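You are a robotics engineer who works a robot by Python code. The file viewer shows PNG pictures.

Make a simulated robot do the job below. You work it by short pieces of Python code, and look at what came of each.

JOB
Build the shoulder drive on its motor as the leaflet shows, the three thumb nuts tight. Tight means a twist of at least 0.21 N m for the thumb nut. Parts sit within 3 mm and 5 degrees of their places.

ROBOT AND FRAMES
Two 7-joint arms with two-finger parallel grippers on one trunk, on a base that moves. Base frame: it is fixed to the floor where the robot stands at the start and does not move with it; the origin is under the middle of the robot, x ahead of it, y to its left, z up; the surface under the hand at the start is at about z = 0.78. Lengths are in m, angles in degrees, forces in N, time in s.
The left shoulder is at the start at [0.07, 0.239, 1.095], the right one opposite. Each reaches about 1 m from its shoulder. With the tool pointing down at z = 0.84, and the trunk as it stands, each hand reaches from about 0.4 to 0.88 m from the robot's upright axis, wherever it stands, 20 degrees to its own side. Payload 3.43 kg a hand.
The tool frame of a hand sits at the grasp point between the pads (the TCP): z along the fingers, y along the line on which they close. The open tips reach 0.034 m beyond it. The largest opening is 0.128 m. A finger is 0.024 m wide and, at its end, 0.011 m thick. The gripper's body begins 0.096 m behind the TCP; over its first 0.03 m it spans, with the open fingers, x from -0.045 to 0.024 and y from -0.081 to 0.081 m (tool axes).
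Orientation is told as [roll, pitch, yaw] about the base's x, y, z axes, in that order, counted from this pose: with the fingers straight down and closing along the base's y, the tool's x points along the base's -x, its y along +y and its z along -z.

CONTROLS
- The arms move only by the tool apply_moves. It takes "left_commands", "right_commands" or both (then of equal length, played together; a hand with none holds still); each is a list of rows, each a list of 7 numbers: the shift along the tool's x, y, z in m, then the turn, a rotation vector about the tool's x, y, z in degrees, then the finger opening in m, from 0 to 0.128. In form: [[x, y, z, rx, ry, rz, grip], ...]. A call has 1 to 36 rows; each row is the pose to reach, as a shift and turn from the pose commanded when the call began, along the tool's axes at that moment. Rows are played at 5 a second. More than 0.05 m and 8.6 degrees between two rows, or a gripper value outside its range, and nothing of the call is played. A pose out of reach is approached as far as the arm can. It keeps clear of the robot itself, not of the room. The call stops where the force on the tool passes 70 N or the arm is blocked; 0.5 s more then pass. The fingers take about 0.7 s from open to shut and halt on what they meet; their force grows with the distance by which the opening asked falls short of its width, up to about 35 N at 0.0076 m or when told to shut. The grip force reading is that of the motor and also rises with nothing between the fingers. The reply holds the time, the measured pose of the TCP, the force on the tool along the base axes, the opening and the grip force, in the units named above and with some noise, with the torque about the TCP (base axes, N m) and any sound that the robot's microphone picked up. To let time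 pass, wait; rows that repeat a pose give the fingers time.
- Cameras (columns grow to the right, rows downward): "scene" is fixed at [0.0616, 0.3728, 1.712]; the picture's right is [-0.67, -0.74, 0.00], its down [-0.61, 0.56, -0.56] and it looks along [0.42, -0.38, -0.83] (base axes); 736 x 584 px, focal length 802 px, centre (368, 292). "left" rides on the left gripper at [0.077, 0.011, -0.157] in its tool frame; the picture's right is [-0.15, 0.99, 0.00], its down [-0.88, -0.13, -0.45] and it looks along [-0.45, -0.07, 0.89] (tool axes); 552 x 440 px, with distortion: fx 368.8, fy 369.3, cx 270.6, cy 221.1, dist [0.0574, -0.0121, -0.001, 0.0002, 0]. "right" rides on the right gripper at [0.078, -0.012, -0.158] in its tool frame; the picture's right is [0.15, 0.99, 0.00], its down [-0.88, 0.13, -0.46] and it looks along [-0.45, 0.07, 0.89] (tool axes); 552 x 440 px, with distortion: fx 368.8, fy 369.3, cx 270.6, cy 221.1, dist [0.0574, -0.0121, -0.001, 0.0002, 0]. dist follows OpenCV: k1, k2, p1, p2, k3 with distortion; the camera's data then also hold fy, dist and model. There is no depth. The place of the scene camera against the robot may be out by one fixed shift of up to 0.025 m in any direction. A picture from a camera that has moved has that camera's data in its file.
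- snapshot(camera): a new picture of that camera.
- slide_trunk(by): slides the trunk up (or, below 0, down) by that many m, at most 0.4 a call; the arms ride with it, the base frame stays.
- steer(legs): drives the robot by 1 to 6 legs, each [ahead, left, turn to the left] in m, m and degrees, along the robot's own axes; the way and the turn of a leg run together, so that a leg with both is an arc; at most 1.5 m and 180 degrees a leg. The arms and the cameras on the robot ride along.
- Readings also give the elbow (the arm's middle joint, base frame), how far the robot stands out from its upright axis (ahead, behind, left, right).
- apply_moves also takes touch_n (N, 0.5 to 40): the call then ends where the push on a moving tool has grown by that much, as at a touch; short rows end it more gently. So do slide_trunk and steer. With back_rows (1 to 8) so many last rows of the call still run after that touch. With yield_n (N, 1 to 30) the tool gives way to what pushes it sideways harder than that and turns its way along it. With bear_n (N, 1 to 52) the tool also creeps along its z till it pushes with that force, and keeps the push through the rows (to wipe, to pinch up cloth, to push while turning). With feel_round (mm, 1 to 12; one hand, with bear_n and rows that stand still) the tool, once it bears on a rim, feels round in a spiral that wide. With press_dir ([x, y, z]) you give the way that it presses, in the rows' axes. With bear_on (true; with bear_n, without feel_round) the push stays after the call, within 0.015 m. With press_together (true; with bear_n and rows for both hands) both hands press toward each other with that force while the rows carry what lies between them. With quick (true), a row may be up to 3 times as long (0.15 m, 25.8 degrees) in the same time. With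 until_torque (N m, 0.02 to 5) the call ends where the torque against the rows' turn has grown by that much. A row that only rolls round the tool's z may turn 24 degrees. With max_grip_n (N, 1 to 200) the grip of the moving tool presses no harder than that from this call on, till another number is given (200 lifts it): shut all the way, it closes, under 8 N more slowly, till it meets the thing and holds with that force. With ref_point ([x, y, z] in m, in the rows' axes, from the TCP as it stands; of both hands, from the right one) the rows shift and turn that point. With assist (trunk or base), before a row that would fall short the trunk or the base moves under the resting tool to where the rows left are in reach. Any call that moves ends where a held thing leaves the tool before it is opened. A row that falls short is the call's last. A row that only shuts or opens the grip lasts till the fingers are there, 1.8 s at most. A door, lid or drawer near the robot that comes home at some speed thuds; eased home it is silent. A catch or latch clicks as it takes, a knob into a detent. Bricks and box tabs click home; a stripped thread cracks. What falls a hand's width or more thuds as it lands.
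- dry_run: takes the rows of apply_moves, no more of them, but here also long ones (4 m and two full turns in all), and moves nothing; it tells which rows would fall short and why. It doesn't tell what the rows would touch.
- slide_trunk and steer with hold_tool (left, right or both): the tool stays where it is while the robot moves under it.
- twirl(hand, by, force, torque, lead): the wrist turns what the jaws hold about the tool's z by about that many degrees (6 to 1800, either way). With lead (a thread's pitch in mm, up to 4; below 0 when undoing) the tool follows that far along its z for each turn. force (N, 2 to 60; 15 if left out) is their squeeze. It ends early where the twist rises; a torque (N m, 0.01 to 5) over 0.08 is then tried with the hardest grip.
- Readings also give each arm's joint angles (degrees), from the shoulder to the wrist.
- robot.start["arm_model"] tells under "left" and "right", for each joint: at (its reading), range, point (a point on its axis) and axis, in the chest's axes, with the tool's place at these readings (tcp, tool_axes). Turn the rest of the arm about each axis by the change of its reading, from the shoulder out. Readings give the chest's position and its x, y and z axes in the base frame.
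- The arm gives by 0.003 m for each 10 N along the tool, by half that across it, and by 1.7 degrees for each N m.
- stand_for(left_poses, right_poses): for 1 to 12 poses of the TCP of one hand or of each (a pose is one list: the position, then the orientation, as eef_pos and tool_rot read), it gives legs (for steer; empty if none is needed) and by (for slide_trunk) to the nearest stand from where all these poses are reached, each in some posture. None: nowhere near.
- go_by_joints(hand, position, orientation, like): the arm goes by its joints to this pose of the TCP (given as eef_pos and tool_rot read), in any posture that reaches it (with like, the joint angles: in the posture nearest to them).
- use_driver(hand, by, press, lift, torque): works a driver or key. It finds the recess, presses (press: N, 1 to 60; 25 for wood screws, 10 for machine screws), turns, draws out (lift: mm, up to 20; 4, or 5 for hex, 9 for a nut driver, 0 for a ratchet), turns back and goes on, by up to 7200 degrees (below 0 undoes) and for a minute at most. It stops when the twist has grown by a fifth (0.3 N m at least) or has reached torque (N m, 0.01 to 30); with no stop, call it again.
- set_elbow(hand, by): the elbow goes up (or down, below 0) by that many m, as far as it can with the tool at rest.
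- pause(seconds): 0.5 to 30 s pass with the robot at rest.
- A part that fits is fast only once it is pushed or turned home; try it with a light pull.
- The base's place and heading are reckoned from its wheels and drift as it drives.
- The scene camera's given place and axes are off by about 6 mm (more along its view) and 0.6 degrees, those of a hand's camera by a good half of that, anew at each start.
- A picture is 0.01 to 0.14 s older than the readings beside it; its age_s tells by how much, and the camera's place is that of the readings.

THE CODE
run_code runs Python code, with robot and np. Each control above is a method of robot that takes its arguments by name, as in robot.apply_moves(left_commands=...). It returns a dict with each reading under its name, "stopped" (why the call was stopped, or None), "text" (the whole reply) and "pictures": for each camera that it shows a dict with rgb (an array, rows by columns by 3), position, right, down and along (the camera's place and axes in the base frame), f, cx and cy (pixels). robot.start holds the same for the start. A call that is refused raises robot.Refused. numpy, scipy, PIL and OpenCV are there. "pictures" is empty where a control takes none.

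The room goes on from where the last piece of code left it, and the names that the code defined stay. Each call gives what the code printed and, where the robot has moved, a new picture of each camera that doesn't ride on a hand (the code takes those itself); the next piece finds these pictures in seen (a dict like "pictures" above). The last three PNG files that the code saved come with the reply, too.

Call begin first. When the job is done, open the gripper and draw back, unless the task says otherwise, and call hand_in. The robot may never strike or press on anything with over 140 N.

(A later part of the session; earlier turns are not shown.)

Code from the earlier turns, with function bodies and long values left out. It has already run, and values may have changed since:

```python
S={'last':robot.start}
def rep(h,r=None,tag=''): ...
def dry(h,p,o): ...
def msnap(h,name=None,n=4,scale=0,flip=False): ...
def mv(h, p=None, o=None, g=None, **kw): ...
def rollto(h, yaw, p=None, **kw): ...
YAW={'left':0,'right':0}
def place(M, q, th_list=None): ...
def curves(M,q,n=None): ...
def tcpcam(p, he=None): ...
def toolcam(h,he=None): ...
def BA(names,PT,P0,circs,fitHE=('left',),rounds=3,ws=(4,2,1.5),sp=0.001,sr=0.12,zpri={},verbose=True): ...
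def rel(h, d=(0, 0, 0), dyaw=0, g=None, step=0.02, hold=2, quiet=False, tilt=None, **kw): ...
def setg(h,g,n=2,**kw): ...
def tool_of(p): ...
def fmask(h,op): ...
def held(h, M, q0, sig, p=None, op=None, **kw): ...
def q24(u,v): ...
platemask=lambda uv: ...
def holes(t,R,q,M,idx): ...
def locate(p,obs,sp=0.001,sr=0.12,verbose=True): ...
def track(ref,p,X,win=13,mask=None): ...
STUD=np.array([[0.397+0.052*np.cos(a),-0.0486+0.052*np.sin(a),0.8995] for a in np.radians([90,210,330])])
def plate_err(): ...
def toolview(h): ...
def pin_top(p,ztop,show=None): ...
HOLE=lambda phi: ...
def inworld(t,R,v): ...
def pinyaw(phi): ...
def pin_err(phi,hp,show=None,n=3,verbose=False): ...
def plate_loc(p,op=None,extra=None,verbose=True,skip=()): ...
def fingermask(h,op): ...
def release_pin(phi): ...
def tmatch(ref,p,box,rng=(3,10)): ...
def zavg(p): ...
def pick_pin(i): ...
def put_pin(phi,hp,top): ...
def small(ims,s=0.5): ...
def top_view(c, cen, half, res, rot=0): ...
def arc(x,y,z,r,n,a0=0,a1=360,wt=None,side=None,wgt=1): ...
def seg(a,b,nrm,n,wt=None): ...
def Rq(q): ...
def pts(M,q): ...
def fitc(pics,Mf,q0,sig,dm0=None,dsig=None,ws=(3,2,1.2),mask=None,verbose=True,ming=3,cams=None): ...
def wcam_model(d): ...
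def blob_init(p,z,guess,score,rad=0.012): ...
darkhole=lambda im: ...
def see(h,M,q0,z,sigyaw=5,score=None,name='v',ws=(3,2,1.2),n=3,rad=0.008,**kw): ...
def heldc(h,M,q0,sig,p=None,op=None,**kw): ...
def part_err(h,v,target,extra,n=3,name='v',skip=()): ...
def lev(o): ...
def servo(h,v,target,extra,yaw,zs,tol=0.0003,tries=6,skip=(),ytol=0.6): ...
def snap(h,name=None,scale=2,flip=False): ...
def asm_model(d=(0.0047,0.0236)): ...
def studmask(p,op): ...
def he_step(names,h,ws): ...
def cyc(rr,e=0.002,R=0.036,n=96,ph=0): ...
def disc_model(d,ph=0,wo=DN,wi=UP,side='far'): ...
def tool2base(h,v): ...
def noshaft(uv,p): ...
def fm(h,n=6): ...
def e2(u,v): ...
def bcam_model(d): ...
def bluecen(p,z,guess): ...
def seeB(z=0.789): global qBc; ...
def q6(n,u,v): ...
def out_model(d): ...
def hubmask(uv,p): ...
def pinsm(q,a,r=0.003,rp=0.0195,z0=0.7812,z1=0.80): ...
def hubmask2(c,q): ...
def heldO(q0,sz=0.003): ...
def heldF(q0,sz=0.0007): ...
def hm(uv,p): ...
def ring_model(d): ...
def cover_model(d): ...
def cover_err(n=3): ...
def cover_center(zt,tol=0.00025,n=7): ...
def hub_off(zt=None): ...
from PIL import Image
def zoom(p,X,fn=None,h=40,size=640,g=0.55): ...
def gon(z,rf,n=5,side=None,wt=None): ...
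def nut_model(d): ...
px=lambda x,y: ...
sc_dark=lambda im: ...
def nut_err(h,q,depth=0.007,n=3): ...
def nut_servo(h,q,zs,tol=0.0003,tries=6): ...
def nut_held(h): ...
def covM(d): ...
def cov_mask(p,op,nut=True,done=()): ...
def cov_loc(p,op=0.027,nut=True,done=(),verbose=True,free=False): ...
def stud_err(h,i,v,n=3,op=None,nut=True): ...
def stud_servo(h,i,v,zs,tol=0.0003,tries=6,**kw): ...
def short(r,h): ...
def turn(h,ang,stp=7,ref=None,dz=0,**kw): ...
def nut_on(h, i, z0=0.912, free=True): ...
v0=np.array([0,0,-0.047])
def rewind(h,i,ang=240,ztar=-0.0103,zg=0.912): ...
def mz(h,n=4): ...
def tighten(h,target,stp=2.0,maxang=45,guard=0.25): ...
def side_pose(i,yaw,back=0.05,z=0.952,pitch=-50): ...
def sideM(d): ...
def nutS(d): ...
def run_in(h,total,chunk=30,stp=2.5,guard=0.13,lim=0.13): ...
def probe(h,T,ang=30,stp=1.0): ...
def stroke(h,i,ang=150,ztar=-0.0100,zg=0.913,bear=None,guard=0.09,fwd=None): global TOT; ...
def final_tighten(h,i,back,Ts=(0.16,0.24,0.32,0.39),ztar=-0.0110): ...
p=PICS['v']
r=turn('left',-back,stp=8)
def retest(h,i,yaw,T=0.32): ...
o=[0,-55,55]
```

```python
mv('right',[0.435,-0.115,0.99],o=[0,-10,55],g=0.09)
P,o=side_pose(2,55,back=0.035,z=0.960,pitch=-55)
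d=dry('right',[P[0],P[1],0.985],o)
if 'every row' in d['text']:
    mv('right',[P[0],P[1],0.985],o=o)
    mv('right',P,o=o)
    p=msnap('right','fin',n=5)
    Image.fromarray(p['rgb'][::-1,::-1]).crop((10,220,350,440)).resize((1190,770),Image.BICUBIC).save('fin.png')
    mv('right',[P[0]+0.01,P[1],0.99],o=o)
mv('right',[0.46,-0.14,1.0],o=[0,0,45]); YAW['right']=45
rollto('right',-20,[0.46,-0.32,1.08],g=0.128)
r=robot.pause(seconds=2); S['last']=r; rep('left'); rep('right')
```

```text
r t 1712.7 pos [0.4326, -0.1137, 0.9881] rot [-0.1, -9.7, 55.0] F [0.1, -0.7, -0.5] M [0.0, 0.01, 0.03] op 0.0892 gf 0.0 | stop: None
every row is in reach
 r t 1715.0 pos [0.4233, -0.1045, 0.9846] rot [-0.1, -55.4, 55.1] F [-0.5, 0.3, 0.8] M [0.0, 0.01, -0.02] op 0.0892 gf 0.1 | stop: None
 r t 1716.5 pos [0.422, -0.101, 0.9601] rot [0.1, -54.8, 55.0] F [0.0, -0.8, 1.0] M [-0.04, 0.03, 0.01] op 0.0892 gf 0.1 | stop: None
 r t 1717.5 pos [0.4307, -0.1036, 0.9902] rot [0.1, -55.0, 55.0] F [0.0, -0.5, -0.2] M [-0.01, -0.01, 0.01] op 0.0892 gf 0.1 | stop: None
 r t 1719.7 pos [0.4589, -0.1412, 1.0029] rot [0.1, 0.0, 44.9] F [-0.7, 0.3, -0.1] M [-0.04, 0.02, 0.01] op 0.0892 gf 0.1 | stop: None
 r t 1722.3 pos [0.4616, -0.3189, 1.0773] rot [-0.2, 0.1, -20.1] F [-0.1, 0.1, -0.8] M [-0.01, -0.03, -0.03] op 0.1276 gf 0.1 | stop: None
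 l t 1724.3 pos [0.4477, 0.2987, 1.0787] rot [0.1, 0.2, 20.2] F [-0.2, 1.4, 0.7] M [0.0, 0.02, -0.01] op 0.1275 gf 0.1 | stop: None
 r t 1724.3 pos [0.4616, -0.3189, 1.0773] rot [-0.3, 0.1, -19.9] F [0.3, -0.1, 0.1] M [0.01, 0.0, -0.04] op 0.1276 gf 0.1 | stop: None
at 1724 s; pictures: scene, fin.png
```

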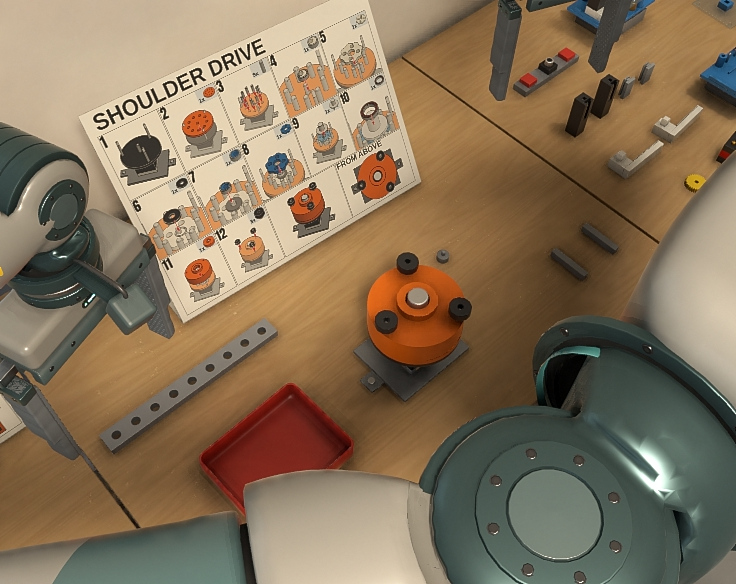

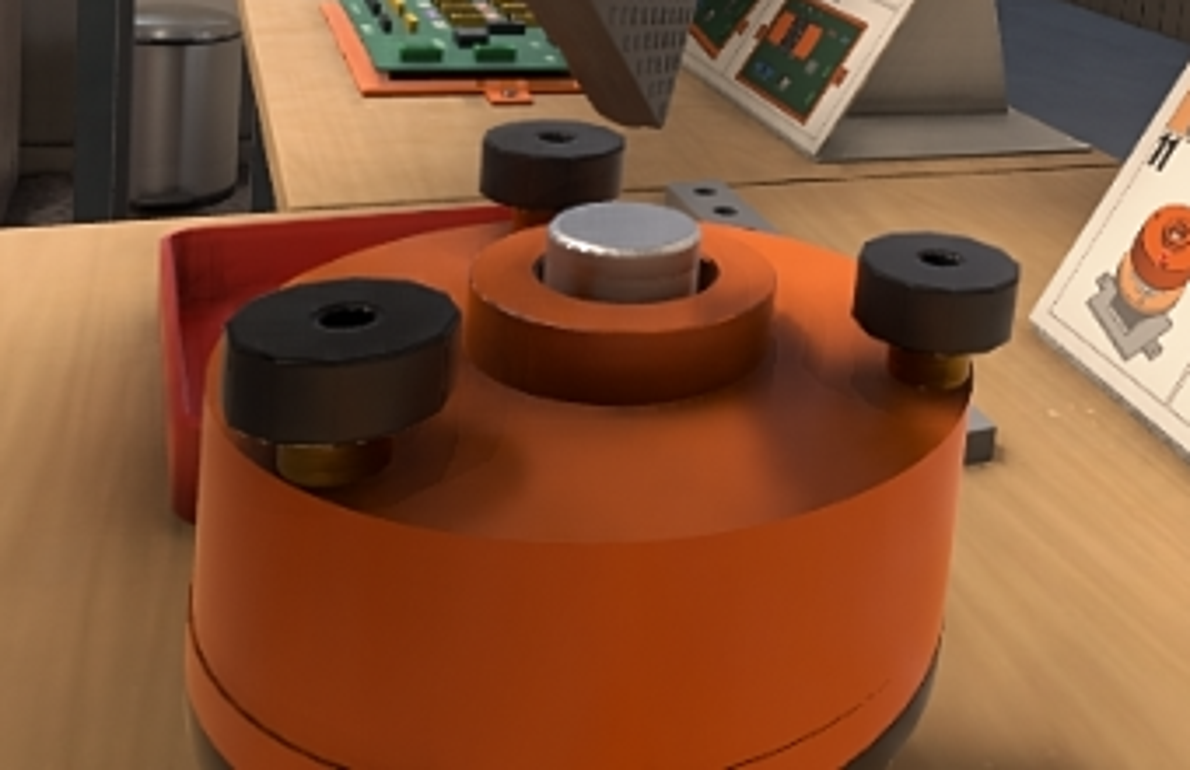

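```python
a=np.asarray(robot.start['pictures']['scene']['rgb']).astype(np.uint8); b=np.asarray(robot.snapshot(camera='scene')['pictures']['scene']['rgb']).astype(np.uint8)
Image.fromarray(np.hstack([a,b])).save('cmp.png')
```

```text
at 1724 s; pictures: cmp.png
```

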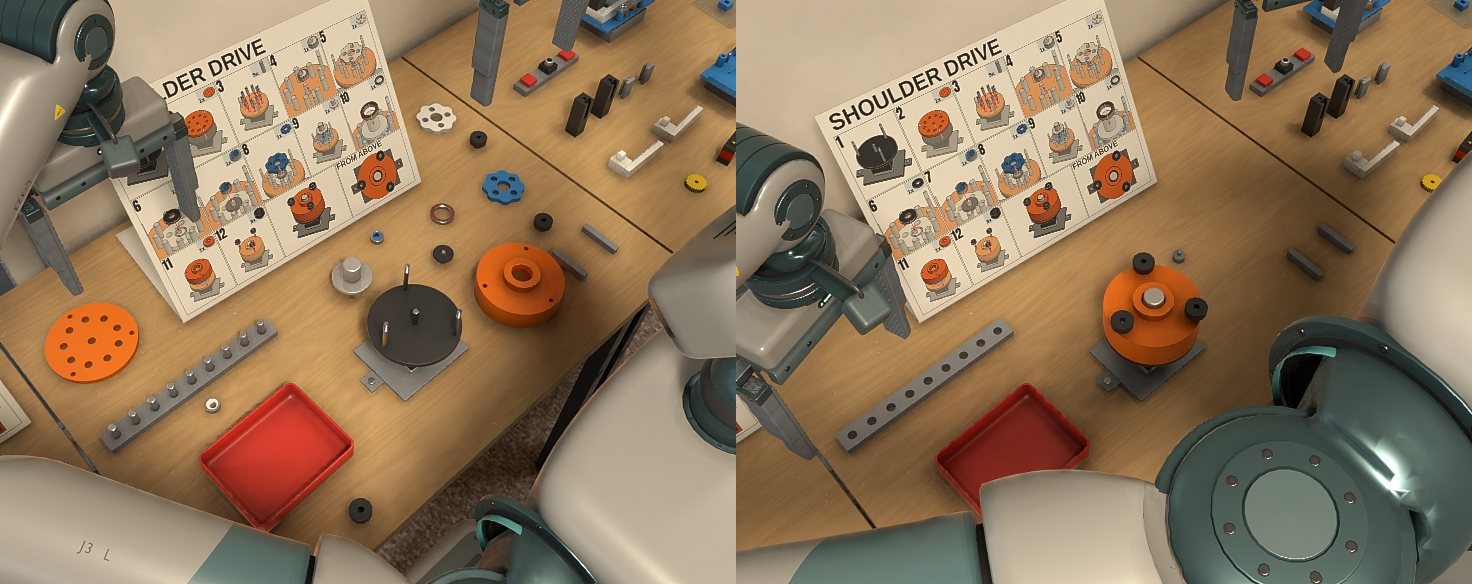

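Request:
hand_in()

```text
Handed in.
```

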